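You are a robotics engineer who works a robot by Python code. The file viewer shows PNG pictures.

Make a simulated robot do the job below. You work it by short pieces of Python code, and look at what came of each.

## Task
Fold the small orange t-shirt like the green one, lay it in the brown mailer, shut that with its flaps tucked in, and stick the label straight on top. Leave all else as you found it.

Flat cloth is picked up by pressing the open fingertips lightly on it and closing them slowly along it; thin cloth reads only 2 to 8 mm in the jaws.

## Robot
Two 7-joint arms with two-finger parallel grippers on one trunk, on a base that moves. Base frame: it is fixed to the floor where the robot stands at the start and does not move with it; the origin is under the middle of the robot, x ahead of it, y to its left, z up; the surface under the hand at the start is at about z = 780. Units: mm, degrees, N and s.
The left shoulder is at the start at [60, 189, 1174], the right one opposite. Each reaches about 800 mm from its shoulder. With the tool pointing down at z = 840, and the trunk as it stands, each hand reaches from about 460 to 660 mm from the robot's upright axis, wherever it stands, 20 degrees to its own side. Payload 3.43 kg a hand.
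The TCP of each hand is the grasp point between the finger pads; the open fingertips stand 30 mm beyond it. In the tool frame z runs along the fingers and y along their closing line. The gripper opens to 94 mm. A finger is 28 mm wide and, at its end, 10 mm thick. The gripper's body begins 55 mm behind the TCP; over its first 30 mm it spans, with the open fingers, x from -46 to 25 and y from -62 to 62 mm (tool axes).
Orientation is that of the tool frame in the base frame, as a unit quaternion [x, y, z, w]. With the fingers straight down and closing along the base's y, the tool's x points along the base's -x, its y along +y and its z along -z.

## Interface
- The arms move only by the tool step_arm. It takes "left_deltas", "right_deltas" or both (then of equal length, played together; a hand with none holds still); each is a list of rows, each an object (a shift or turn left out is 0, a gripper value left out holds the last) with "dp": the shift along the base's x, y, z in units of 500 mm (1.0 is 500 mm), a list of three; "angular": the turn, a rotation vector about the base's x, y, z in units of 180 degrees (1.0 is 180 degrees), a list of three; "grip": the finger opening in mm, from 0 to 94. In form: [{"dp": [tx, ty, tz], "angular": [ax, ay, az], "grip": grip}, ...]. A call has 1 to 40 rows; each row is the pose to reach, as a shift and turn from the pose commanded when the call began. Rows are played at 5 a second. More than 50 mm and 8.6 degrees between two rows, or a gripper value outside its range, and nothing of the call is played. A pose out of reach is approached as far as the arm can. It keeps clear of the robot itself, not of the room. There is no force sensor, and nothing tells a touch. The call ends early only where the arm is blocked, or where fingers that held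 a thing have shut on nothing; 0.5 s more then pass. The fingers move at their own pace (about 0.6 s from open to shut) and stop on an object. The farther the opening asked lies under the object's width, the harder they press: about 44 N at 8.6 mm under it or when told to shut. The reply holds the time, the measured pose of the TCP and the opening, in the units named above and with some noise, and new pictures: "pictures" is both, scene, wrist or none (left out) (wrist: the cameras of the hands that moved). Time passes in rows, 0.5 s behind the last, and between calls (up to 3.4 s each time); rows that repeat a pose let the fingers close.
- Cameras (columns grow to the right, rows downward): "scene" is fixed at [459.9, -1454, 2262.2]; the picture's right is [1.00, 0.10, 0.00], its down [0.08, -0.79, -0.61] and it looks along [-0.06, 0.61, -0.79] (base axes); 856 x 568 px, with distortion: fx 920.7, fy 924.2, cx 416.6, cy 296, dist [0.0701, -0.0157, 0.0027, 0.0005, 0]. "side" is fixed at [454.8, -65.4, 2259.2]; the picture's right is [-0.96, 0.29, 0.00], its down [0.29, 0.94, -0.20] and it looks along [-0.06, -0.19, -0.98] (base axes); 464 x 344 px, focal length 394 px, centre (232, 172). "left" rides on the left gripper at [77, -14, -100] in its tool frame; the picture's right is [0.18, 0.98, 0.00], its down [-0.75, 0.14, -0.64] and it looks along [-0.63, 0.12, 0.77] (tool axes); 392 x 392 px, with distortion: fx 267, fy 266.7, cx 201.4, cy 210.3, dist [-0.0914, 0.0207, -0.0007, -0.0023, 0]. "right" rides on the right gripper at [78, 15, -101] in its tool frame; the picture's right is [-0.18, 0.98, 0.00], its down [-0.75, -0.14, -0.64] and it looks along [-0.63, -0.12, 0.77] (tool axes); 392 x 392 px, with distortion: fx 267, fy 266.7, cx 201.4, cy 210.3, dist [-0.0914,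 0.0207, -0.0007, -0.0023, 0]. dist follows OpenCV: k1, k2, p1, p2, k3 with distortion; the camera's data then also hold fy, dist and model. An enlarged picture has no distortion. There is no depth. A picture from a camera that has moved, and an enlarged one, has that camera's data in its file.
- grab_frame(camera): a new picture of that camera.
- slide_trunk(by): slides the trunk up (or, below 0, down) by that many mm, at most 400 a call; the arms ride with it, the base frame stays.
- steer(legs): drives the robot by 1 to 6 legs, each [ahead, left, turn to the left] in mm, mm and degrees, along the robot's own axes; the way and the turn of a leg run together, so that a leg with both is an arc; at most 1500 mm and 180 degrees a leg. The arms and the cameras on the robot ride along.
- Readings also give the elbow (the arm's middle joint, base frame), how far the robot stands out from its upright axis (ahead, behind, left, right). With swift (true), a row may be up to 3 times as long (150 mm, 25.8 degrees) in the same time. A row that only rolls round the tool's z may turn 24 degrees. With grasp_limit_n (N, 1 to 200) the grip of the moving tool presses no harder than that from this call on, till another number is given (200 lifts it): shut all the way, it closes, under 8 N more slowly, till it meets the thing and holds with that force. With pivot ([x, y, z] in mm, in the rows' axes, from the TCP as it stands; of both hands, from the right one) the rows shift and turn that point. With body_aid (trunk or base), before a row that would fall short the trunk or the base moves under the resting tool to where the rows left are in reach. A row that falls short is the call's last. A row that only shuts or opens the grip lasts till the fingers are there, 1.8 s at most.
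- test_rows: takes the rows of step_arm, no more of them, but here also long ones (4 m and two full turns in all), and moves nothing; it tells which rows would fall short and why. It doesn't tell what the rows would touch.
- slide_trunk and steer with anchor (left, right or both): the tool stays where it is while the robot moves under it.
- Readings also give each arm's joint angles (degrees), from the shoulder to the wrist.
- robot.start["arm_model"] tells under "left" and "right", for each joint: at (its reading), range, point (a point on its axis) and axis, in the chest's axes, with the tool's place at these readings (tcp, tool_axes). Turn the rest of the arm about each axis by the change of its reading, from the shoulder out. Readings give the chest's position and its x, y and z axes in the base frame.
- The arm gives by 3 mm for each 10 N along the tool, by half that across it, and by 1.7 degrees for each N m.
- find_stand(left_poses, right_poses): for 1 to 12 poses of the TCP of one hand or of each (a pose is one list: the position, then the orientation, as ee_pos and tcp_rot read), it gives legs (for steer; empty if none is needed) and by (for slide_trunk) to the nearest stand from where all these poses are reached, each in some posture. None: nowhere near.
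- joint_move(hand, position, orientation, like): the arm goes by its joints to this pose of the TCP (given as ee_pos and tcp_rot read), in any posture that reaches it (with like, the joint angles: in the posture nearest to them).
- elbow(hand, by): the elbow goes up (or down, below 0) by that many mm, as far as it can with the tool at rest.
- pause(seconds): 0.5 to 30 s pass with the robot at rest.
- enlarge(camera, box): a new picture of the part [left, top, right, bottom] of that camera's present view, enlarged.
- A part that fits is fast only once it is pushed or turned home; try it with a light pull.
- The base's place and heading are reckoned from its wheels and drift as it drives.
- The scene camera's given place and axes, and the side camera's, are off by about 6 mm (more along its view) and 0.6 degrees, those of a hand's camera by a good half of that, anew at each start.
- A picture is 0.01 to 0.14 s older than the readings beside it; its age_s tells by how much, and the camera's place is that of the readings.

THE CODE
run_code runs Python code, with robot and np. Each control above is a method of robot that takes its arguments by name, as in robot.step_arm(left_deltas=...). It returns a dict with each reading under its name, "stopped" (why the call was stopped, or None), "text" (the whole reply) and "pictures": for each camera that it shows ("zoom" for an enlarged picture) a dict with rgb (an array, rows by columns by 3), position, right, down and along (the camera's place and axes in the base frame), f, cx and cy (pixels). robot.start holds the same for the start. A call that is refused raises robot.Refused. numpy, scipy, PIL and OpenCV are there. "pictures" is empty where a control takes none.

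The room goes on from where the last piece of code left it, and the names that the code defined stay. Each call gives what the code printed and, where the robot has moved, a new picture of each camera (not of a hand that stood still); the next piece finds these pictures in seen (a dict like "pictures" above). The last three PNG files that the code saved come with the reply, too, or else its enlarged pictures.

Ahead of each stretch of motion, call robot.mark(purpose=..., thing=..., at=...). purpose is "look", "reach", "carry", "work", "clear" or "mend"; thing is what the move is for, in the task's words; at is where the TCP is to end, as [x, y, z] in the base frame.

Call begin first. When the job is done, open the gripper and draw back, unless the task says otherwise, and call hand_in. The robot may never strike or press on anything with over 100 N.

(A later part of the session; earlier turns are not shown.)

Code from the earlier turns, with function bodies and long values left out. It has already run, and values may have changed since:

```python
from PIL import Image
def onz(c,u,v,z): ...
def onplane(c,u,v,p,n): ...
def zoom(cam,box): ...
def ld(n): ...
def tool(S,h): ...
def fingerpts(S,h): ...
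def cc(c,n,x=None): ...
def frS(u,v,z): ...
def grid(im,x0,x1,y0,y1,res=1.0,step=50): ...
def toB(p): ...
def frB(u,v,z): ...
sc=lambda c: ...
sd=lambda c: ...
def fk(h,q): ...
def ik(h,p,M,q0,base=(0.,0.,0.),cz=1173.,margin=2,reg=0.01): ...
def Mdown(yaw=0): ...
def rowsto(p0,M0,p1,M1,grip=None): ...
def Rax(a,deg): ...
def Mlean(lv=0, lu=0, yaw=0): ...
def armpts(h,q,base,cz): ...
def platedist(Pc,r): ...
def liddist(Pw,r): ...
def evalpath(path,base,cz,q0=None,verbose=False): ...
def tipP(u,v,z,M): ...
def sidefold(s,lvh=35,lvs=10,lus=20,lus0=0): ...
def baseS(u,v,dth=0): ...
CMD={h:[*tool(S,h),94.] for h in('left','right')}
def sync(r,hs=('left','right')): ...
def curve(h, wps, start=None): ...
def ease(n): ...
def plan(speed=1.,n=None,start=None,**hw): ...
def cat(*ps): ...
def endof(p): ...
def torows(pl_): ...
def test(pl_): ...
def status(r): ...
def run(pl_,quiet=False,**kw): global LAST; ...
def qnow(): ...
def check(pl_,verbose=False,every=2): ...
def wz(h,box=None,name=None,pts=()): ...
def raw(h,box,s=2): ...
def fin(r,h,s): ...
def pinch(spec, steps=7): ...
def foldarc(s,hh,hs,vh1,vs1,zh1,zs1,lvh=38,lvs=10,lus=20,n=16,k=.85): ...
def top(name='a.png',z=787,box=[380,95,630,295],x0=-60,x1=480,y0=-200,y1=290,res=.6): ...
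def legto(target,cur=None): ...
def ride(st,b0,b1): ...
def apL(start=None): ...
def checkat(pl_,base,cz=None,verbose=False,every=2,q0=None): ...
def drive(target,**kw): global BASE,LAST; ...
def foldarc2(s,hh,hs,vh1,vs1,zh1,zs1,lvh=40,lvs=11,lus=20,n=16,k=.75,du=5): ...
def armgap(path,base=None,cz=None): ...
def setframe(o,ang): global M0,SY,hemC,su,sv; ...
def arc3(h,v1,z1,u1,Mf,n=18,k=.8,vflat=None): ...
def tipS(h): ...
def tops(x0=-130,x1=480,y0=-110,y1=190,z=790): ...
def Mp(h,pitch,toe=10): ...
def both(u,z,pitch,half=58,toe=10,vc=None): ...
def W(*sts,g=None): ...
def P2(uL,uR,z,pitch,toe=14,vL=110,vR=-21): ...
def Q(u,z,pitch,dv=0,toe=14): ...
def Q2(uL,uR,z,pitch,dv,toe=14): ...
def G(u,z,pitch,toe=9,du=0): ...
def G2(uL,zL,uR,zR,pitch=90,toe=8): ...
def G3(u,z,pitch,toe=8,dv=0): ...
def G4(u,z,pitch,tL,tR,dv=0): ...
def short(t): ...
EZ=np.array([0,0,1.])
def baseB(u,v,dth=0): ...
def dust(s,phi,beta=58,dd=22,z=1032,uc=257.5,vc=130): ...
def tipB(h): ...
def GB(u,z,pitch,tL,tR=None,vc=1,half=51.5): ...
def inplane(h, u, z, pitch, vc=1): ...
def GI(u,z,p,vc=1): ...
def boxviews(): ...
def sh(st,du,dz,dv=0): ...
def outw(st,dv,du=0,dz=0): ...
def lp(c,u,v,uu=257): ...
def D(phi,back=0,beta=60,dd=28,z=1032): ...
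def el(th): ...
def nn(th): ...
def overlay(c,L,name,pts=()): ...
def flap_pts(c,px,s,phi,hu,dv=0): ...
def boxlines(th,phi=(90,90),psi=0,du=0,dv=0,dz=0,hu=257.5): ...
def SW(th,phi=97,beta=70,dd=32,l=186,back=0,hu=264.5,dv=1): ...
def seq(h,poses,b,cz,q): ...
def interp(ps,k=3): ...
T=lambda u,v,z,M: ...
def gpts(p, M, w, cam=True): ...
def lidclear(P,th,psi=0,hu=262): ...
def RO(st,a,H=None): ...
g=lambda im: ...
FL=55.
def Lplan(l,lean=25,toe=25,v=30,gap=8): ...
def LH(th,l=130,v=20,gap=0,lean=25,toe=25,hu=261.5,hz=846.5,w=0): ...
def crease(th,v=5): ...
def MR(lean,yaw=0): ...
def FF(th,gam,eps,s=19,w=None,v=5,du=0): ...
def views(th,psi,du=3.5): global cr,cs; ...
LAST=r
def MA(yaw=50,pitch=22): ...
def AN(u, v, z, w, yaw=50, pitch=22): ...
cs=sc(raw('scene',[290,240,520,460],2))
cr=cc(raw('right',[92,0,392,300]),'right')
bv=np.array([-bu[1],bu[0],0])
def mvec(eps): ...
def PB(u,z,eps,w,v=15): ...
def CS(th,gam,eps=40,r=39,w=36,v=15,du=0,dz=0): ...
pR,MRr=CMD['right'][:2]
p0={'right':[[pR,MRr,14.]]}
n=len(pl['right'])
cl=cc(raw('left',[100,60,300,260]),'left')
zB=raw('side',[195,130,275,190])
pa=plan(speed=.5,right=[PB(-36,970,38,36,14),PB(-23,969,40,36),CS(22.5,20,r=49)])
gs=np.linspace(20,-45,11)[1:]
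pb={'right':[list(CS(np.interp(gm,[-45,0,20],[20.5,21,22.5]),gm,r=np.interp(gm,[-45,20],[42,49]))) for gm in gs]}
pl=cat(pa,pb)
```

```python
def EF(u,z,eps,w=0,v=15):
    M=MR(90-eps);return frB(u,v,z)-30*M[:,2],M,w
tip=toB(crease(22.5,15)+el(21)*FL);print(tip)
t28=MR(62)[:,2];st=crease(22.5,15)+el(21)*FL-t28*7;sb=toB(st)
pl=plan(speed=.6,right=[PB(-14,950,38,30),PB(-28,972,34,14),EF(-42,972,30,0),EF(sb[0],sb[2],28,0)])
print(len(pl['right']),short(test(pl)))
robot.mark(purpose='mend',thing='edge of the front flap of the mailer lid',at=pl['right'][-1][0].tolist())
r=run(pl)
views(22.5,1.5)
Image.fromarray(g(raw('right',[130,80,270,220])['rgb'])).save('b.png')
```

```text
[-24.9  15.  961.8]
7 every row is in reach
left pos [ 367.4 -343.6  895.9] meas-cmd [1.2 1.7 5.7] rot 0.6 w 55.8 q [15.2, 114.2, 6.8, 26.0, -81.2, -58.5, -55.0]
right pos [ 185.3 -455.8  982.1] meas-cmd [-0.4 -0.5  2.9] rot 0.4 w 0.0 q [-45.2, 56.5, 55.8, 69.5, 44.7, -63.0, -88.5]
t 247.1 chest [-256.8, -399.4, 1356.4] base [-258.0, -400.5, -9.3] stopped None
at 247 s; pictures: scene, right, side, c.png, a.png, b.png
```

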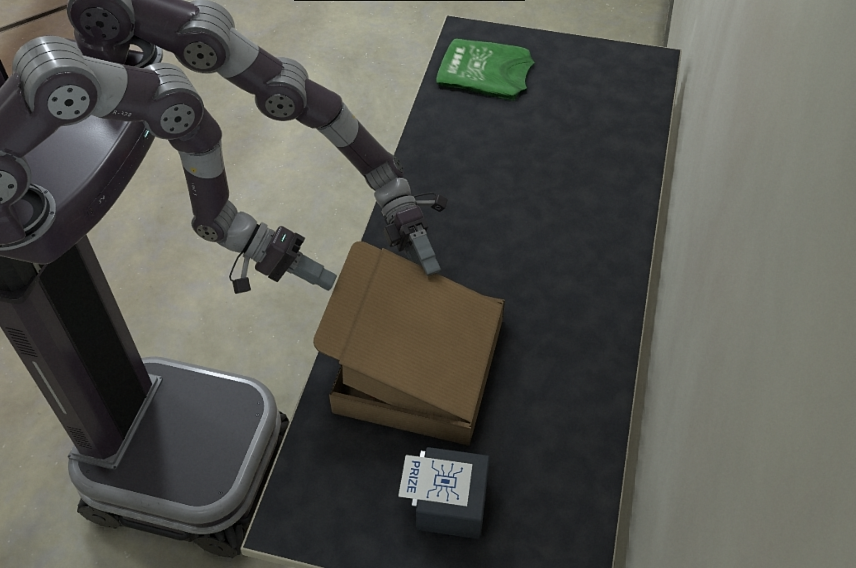

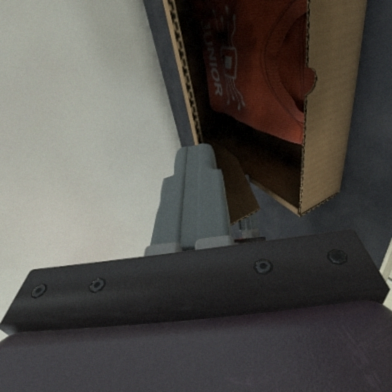

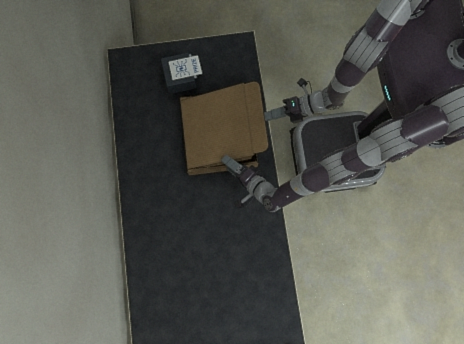

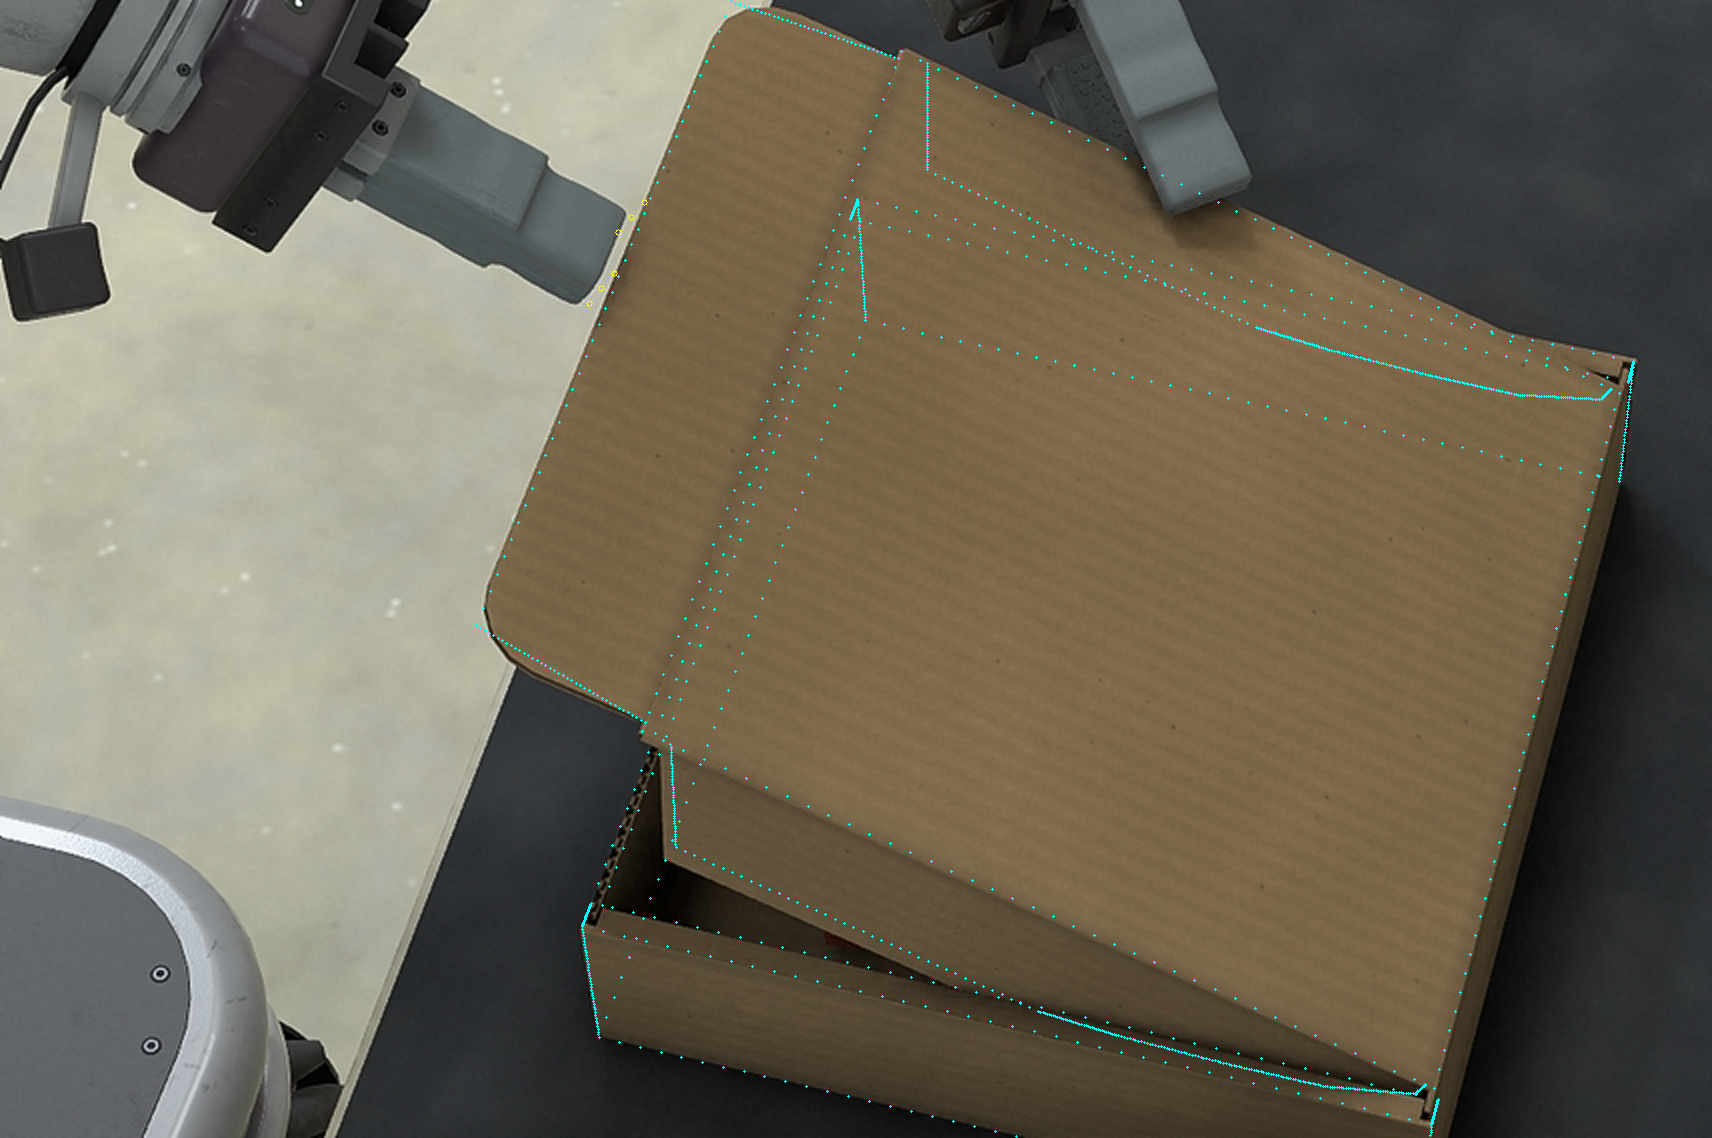

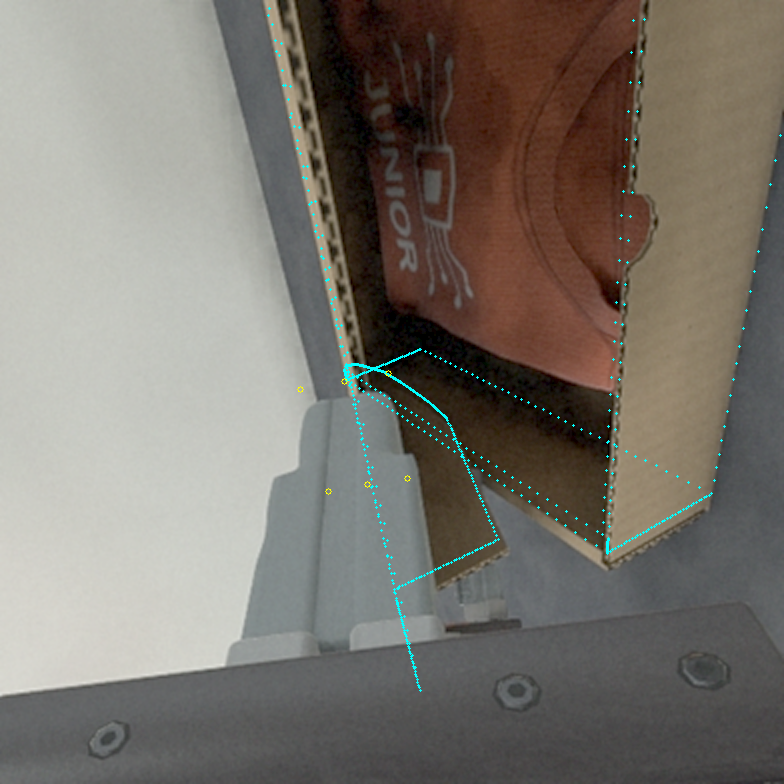

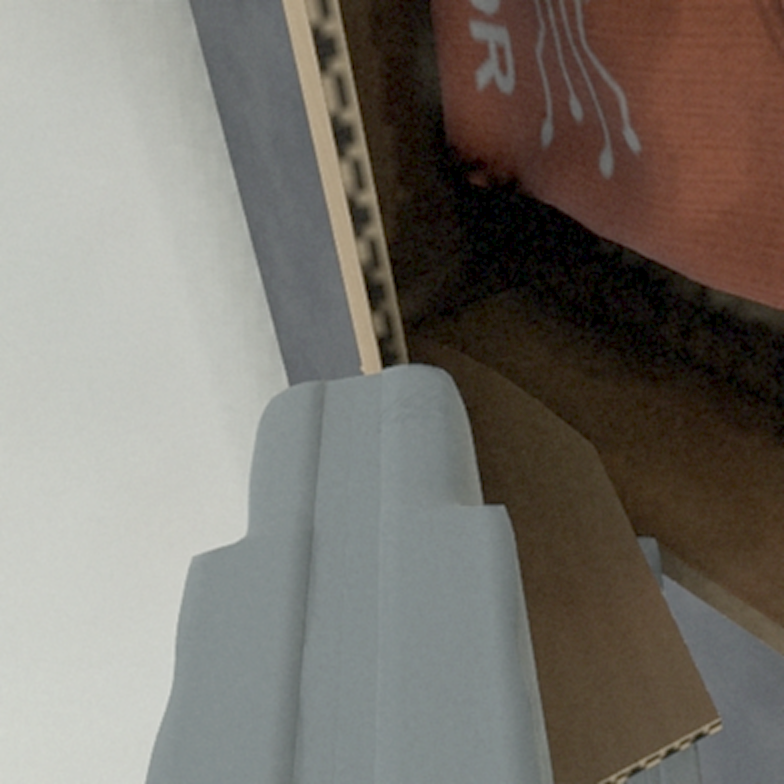

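```python
HU,HZT=261.5,843.2
def TG(th,psi,x=0,eps=28,w=0,up=0):
    gm=th-psi;Tp=crease(th,15)+el(gm)*(FL+up)-nn(gm)*1.75*np.sin(np.radians(min(90,eps-gm)))
    d=Tp-frB(HU,15,HZT);Tp=Tp-d/np.linalg.norm(d)*x;b=toB(Tp);return list(EF(b[0],b[2],eps,w))
rows=[TG(22.3,3,-3),TG(22.3,3,.5),TG(22.3,5,2.3)]+[TG(np.interp(p,[5,25,45],[22.3,21,20.5]),p,np.interp(p,[12,25,40,50],[2.5,1.5,.5,0])) for p in(10,16,23,30,38,46,54,62,70,75,78)]
pl={'right':rows};print(short(test(pl)))
for p,M,w in rows: print(toB(p+30*M[:,2]).round(1),end=' ')
robot.mark(purpose='work',thing='front flap of the mailer lid',at=pl['right'][-1][0].tolist())
r=run(pl)
views(20.5,78)
```

```text
every row is in reach
[-29.   15.  959.5] [-25.8  15.  958.2] [-24.7  15.  955.8] [-26.3  15.  949.6] [-28.2  15.  942.3] [-29.8  15.  933.7] [-30.1  15.  926.1] [-29.3  15.  917.9] [-27.4  15.  910. ] [-24.1  15.  903.4] [-19.6  15.  897.3] [-14.4  15.  891.8] [-10.7  15.  888.7] [ -8.4  15.  887.1] left pos [ 366.5 -344.3  895.8] meas-cmd [0.3 1.  5.6] rot 0.5 w 55.8 q [15.1, 114.4, 6.6, 26.0, -81.3, -58.5, -54.8]
right pos [ 204.4 -460.4  903.9] meas-cmd [-3.7 -1.3  2.8] rot 0.7 w 0.0 q [-42.3, 77.3, 47.9, 53.3, 43.1, -60.3, -91.3]
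t 250.2 chest [-258.2, -399.7, 1356.3] base [-258.0, -400.5, -9.3] stopped None
at 250 s; pictures: scene, right, side, c.png, a.png
```

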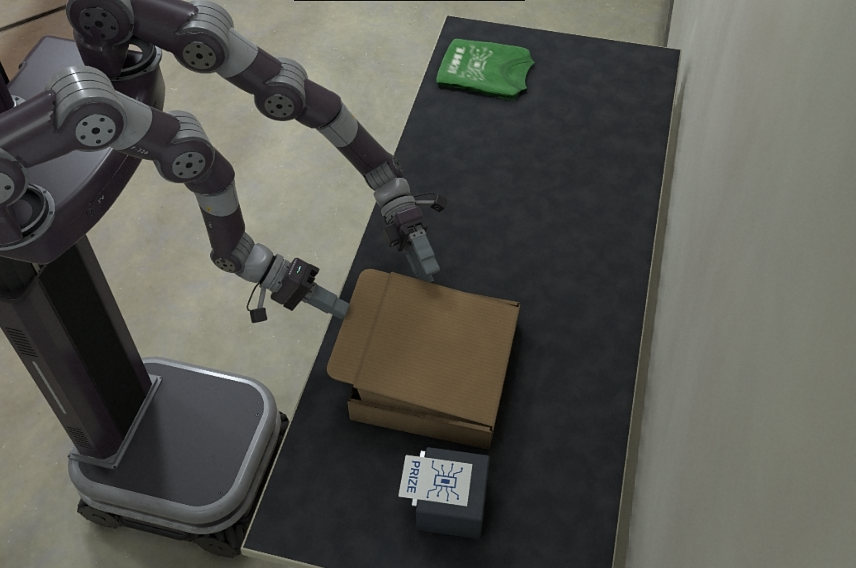

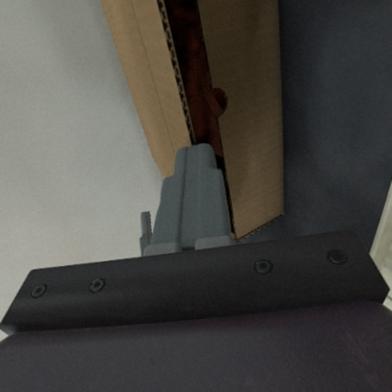

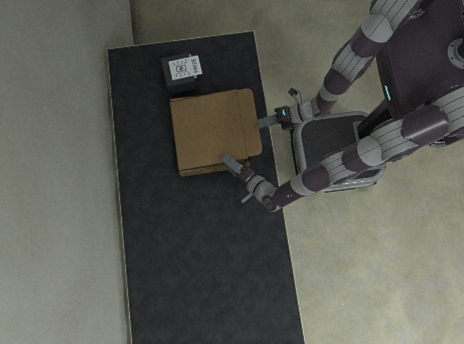

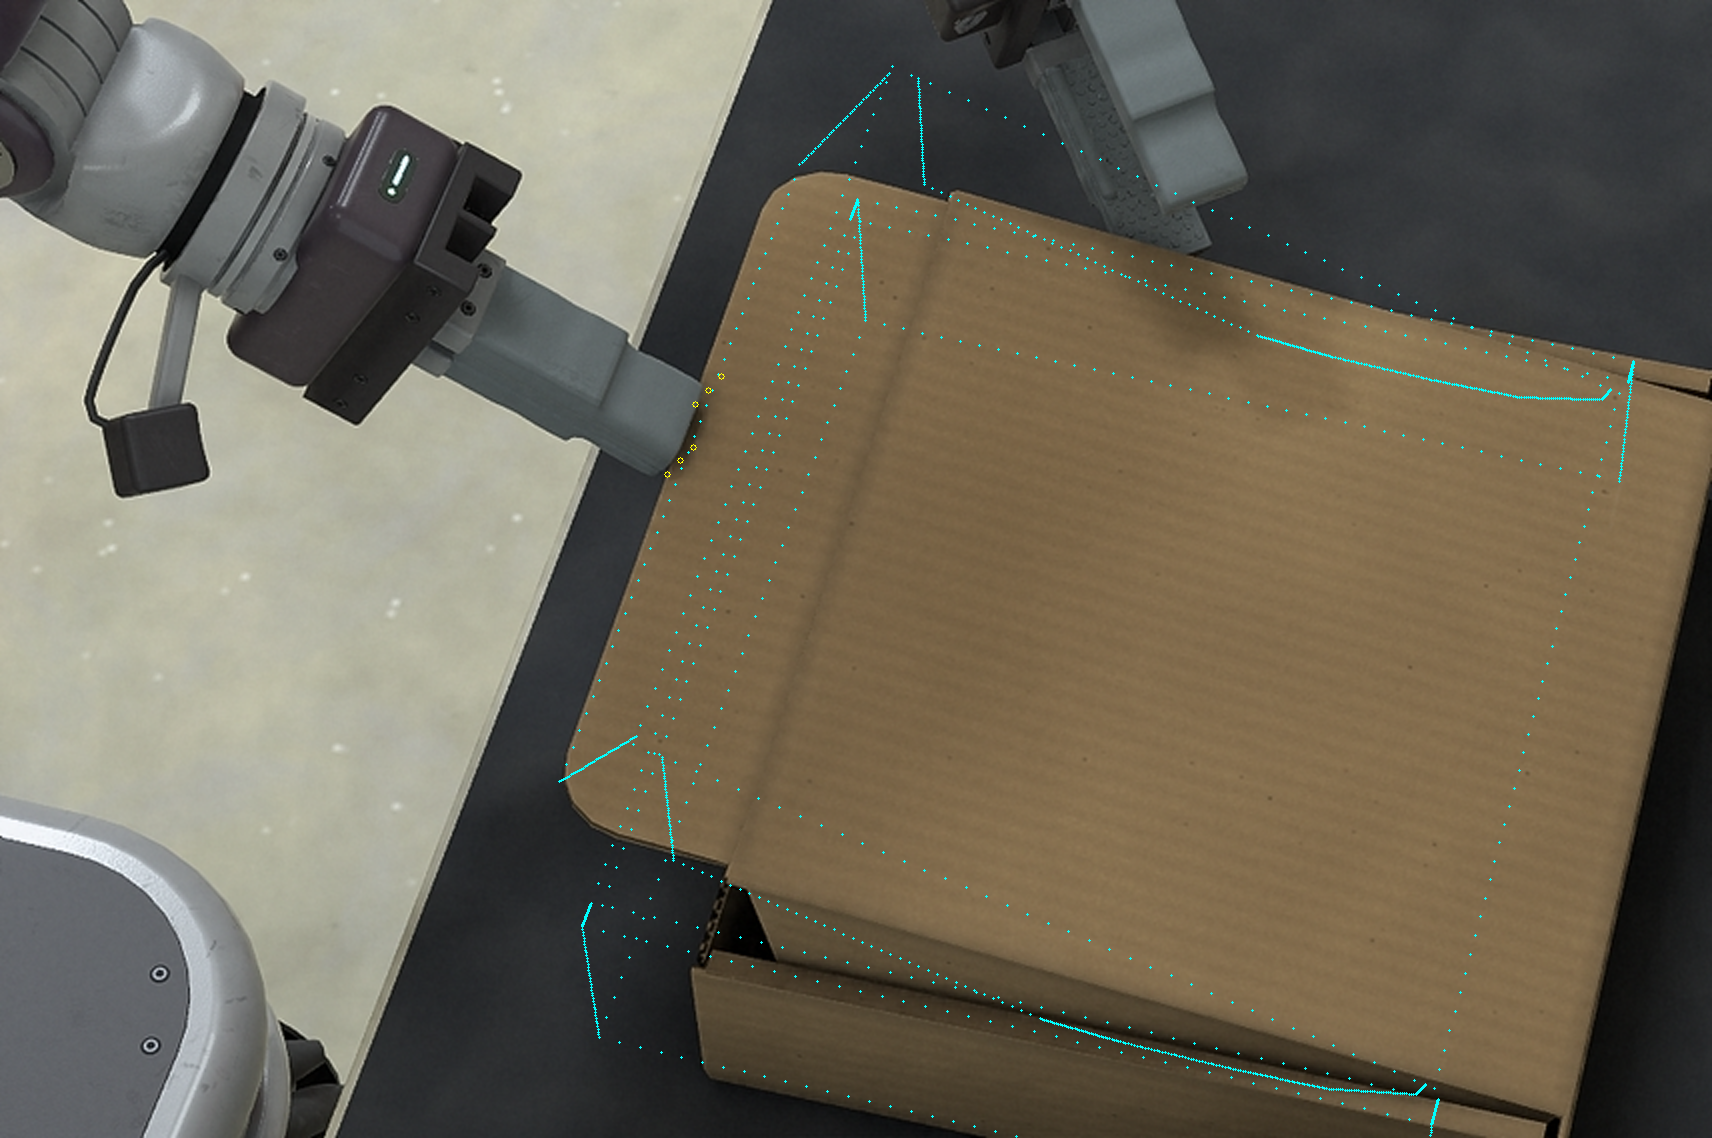

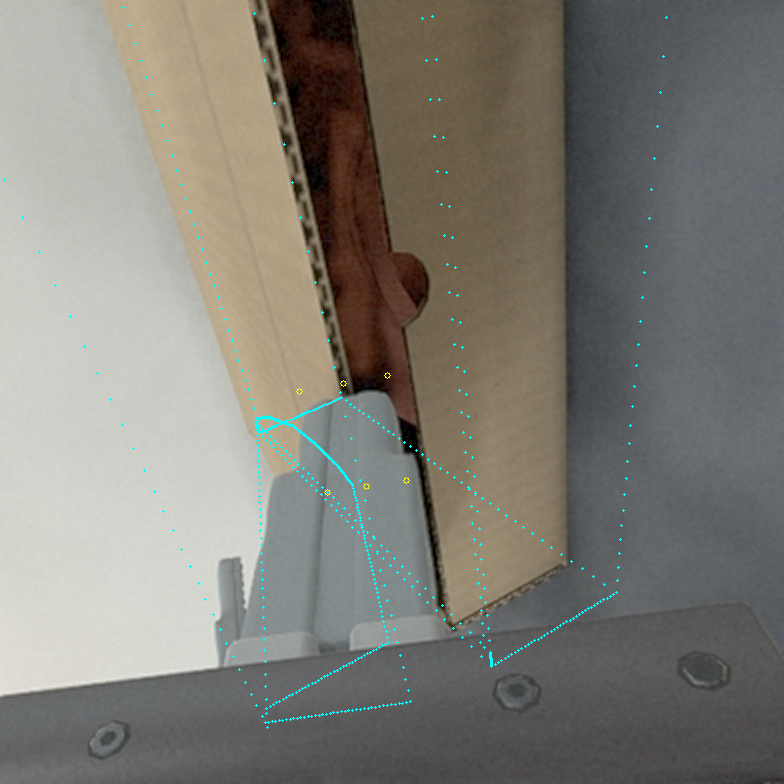

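```python
cs=sc(raw('scene',[310,250,540,460],2));Image.fromarray(cs['rgb']).save('c.png')
cl=cc(raw('left',[60,0,360,300]),'left');cl['rgb']=g(cl['rgb']);Image.fromarray(cl['rgb']).save('a.png')
zB=raw('side',[185,130,265,190]);Image.fromarray(zB['rgb']).save('b.png')
print(LAST['text'])
```

```text
time: 250.2
left_ee_pos: [366.5, -344.3, 895.8]
left_tcp_rot: [0.798, 0.217, 0.15, 0.542]
left_gripper_width: 55.8
left_joint angles: [15.1, 114.4, 6.6, 26.0, -81.3, -58.5, -54.8]
left_elbow: [94.0, -198.1, 1180.1]
right_ee_pos: [204.4, -460.4, 903.9]
right_tcp_rot: [-0.556, 0.656, -0.391, 0.328]
right_gripper_width: 0.0
right_joint angles: [-42.3, 77.3, 47.9, 53.3, 43.1, -60.3, -91.3]
right_elbow: [-8.0, -453.1, 1272.1]
right joints allow a turn about the tool's z of: [160.0, -80.0]
trunk travel left (down, up): [-929.0, 61.0]
robot x, y, heading: [-258.0, -400.5, -9.3]
stands out: [640.0, 260.0, 360.0, 280.0]
chest position: [-258.2, -399.7, 1356.3]
chest axes: [[0.9863, -0.1648, 0.0003], [0.1648, 0.9863, -0.0007], [-0.0001, 0.0007, 1.0]]
at 250 s; pictures: c.png, a.png, b.png
```

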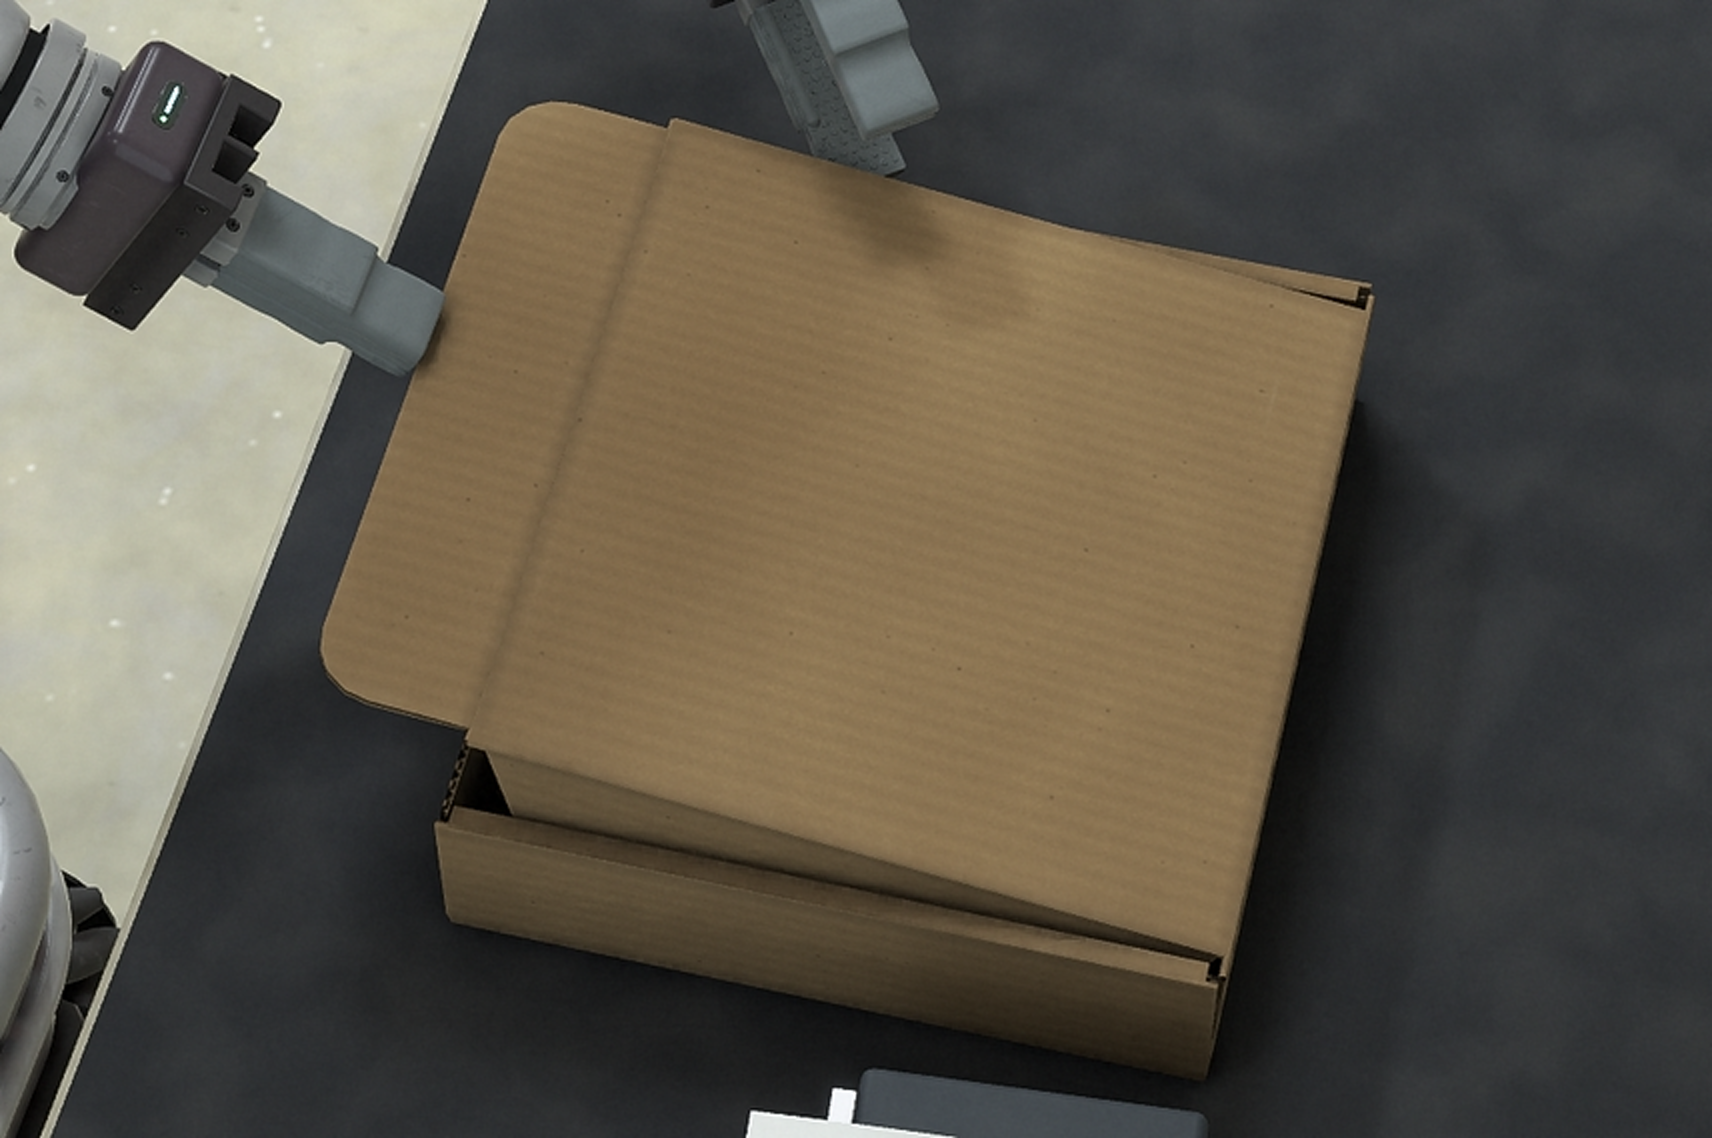

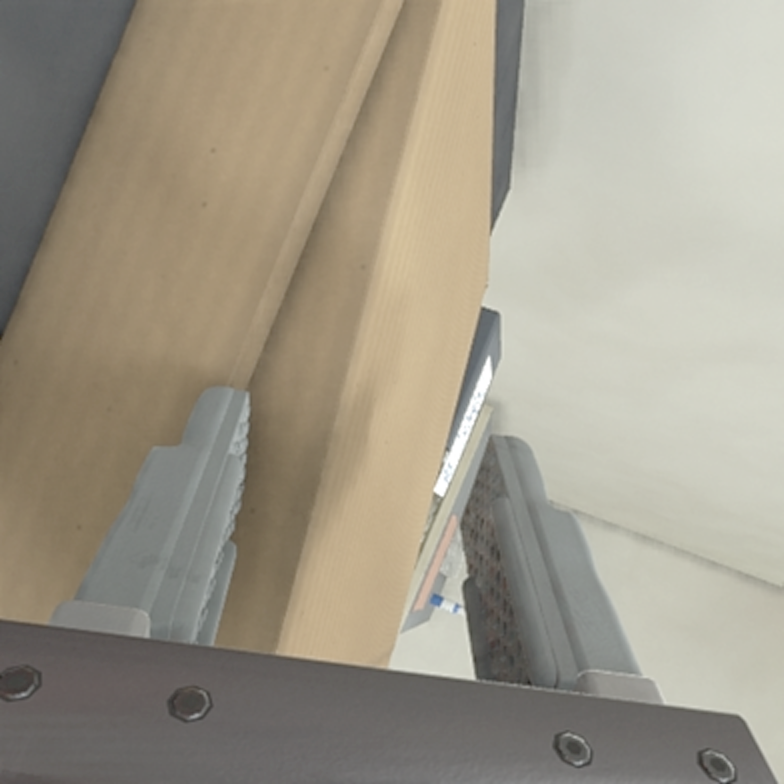

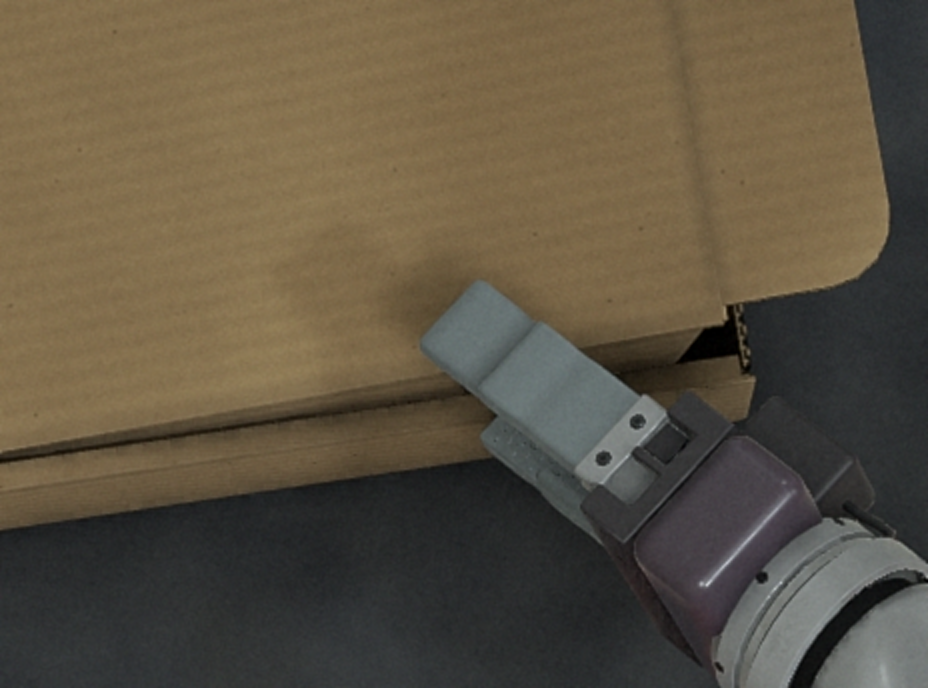

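```python
Image.fromarray(zoom('scene',[465,405,515,455])['rgb']).save('a.png')
Image.fromarray(zoom('scene',[490,285,540,335])['rgb']).save('b.png')
W_=[toB(onz(cs,u,v,z)).round(1) for u,v,z in[(435,823,847.5),(1217,985,847.5),(449,919,782),(1206,1079,782),(1371,286,847.5)]];print(W_)
print('hinge outer',toB(onz(cs,1229,958,847.5)).round(1),toB(onz(cs,1375,298,847.5)).round(1))
print('crease R',toB(onplane(cs,466,742,frB(0,-136,0),bv)).round(1),'L',toB(onplane(cs,671,118,frB(0,130,0),bv)).round(1))
```

```text
[array([  36.1, -149.2,  847.5]), array([ 295.9, -141.9,  847.5]), array([  36.2, -147.6,  782. ]), array([ 295.9, -140.7,  782. ]), array([289.1, 145.1, 847.5])]
hinge outer [ 297.5 -131.4  847.5] [291.5 140.3 847.5]
crease R [  44.6 -136.   880.7] L [ 37.1 130.  880. ]
at 250 s; pictures: a.png, b.png
```

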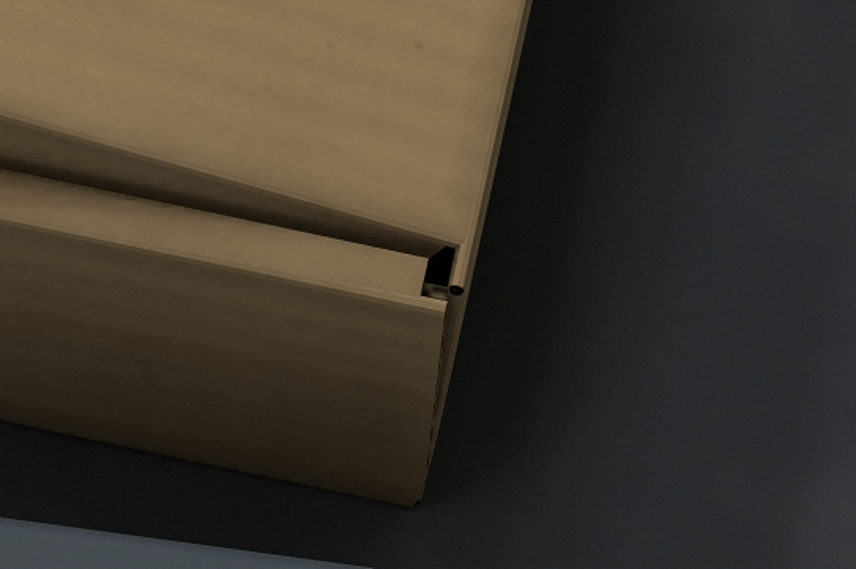

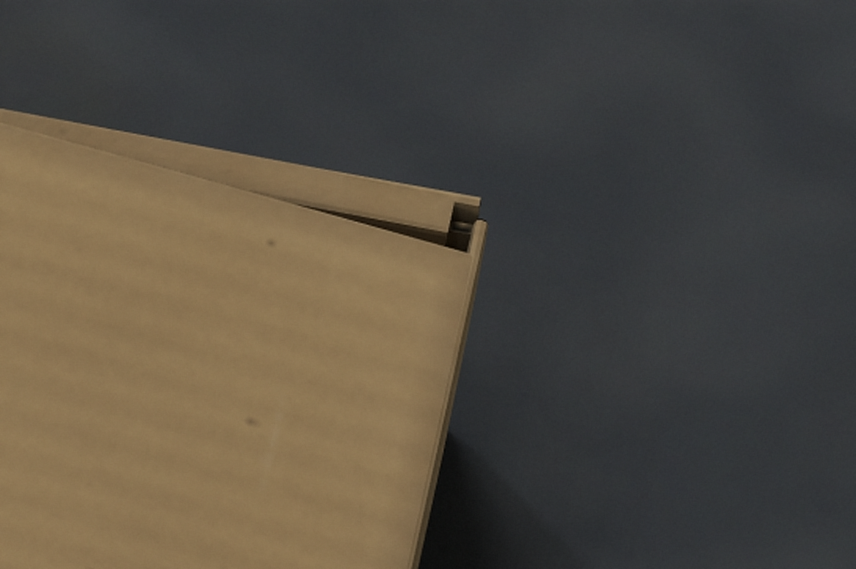

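```python
bO=frB(32.3,-5.4,0);BY=-8.2
bu=np.array([np.cos(np.radians(BY)),np.sin(np.radians(BY)),0]);bv=np.array([-bu[1],bu[0],0])
hemC=bO.copy();su=bu.copy();sv=bv.copy();SY=BY
print('moved from start',bO-np.array([227.4,-474.9,0]))
for z in(847,849):
    print(z,'outer',[toB(onz(cl,u,v,z)).round(1) for u,v in[(378,0),(226,385)]],'inner',[toB(onz(cl,u,v,z)).round(1) for u,v in[(404,0),(246,388)]])
print([toB(p).round(1) for p in fingerpts(LAST,'left')])
overlay(cl,boxlines(7.4,(89,89),3,du=4,hu=260),'a.png',fingerpts(LAST,'left'))
overlay(sd(zB),boxlines(7.4,(89,89),3,hu=260),'b.png',fingerpts(LAST,'left'))
overlay(cr,boxlines(7.4,(89,89),3,du=3.5,hu=260),'c.png',fingerpts(LAST,'right'))
p,M=tool(LAST,'right');print('right face',toB(p+30*M[:,2]),'cmd',toB(CMD['right'][0]+30*CMD['right'][1][:,2]))
```

```text
moved from start [ 43.4 -15.6   0. ]
847 outer [array([193.6, 146.3, 847. ]), array([ 96. , 147.3, 847. ])] inner [array([206.1, 133.1, 847. ]), array([ 98.7, 136.6, 847. ])]
849 outer [array([190.2, 150.3, 849. ]), array([ 95.4, 151.2, 849. ])] inner [array([202.5, 137.4, 849. ]), array([ 98. , 140.9, 849. ])]
[array([ 74.1, 136. , 858.8]), array([ 71.8, 138.9, 849.5]), array([ 86.8, 119.8, 910.7]), array([ 89., 117., 920.]), array([ 95.9, 153.5, 858.9]), array([ 93.6, 156.4, 849.6]), array([108.6, 137.4, 910.8]), array([110.9, 134.5, 920.1])]
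right face [-43.7  19.7 889.5] cmd [-40.1  21.5 887.1]
at 250 s; pictures: a.png, b.png, c.png
```

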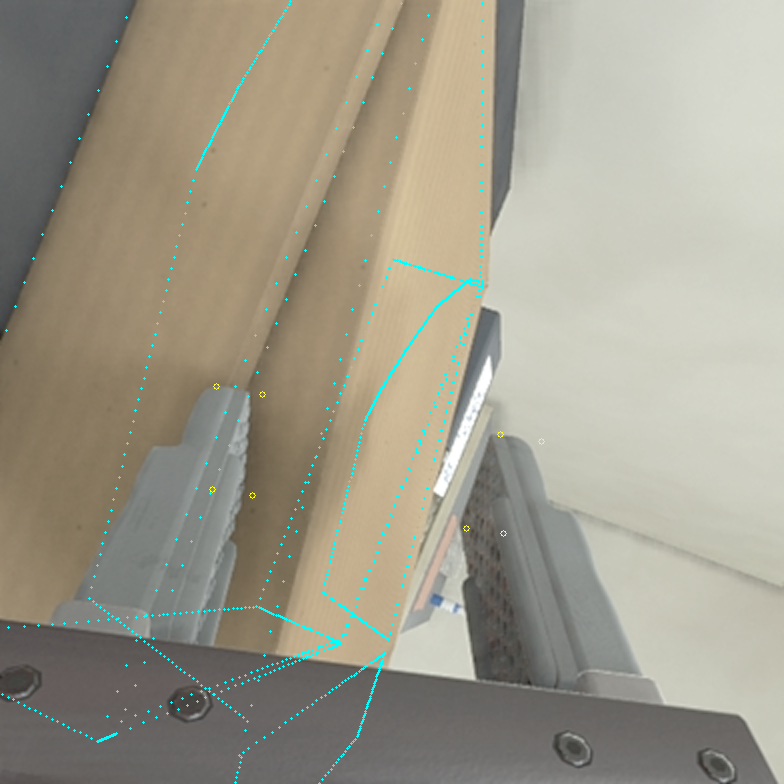

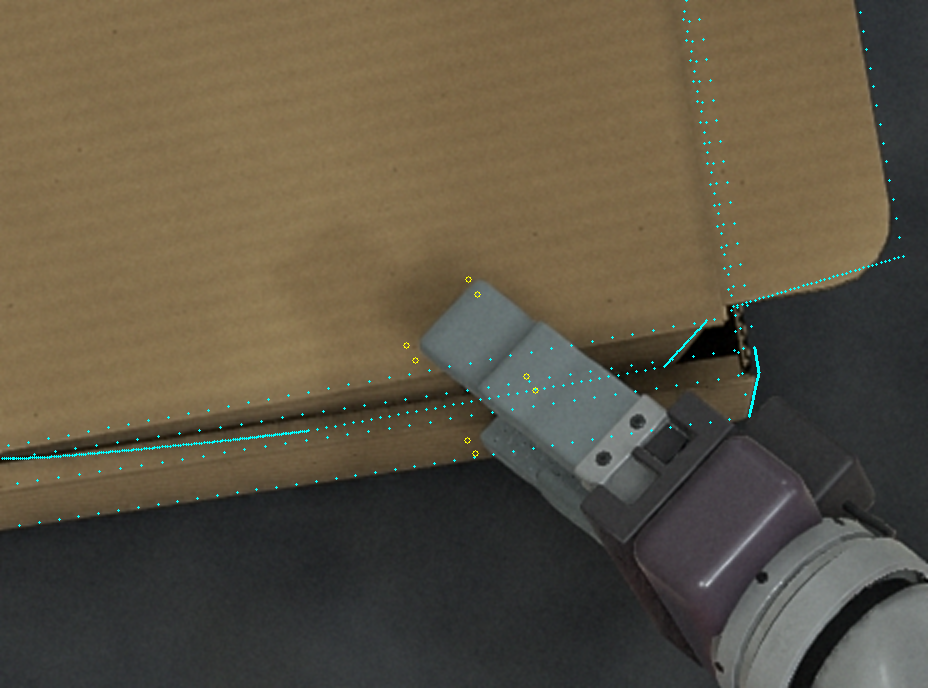

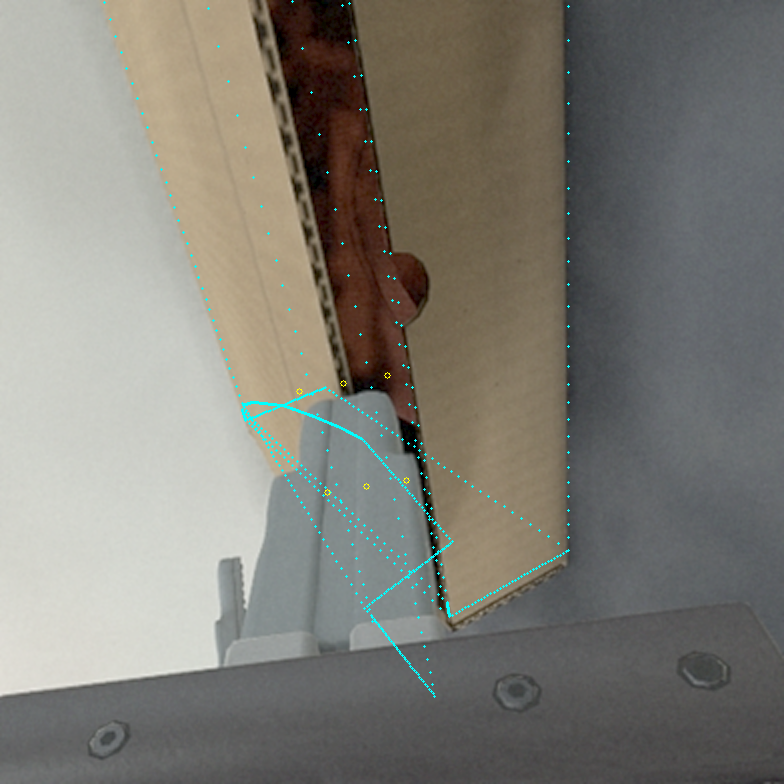

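```python
HU,HZT=263.8,844.6
def TG(th,psi,x=0,eps=28,w=0,up=0,v=21):
    gm=th-psi;Tp=crease(th,v)+el(gm)*(FL+up)-nn(gm)*1.75*np.sin(np.radians(min(90,max(0,psi))))
    d=Tp-frB(HU,v,HZT);Tp=Tp-d/np.linalg.norm(d)*x;b=toB(Tp)
    M=Rax(EZ,-1)@MR(90-eps);return [frB(b[0],v,b[2])-30*M[:,2],M,w]
rows=[TG(7.2,0,2.8),TG(5.5,0,2.5,27),TG(3.3,0,2.3,26),TG(1.3,0,2.2,25),TG(.7,5,2,24),TG(.8,12,1.5,23),TG(1,19,1.5,22),TG(1.1,25,1.5,21),TG(1.2,28,1.5,21)]
pL,ML,wL=CMD['left']
pl={'right':rows,'left':[[pL-EZ*min(5.5,2.2*(i+1)),ML,wL] for i in range(len(rows))]};print(short(test(pl)))
for p,M,w in rows: print(toB(p+30*M[:,2]).round(1),round(gpts(p,M,0)[:,2].min()),end=' ')
robot.mark(purpose='work',thing='front flap of the mailer lid',at=pl['right'][-1][0].tolist())
r=run(pl)
def views(th,psi,du=3.5,hu=259):
    global cs,cr
    cs=sc(raw('scene',[310,260,530,460],2));overlay(cs,boxlines(th,(89,89),psi,hu=hu),'c.png',fingerpts(LAST,'right'))
    cr=cc(raw('right',[60,0,360,300]),'right');cr['rgb']=g(cr['rgb']);overlay(cr,boxlines(th,(89,89),psi,du=du,dz=0,hu=hu),'a.png',fingerpts(LAST,'right'))
views(1.2,28)
```

```text
left hand would fall short: row 3, 4, 5, 6, 7, 8, 9 (row 3: the arm would meet the robot's body; short by 3.0 mm and 0.0 degrees; the last pose is in reach with the trunk moved by -100.0 mm; with body_aid the robot looks for a place from which the rows are in 
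[-41.   21.  883.1] 868 [-42.3  21.  874.1] 857 [-43.4  21.  862.3] 844 [-43.9  21.  851.6] 831 [-44.   21.  843.7] 822 [-43.7  21.  837.9] 814 [-42.1  21.  832.7] 807 [-40.2  21.  828. ] 801 [-39.1  21.  826. ] 799 left pos [ 366.9 -344.5  895.5] meas-cmd [ 0.7  0.8 10.8] rot 0.7 w 55.4 q [15.2, 115.8, 5.4, 25.0, -81.7, -58.6, -53.9]
right pos [ 201.3 -460.1  878.8] meas-cmd [-6.2 -0.4 42.1] rot 5.7 w 0.0 q [-42.8, 85.3, 45.2, 47.6, 43.1, -61.9, -91.3]
t 251.3 chest [-258.6, -399.9, 1356.3] base [-258.0, -400.5, -9.3] stopped None
at 251 s; pictures: scene, right, side, c.png, a.png
```

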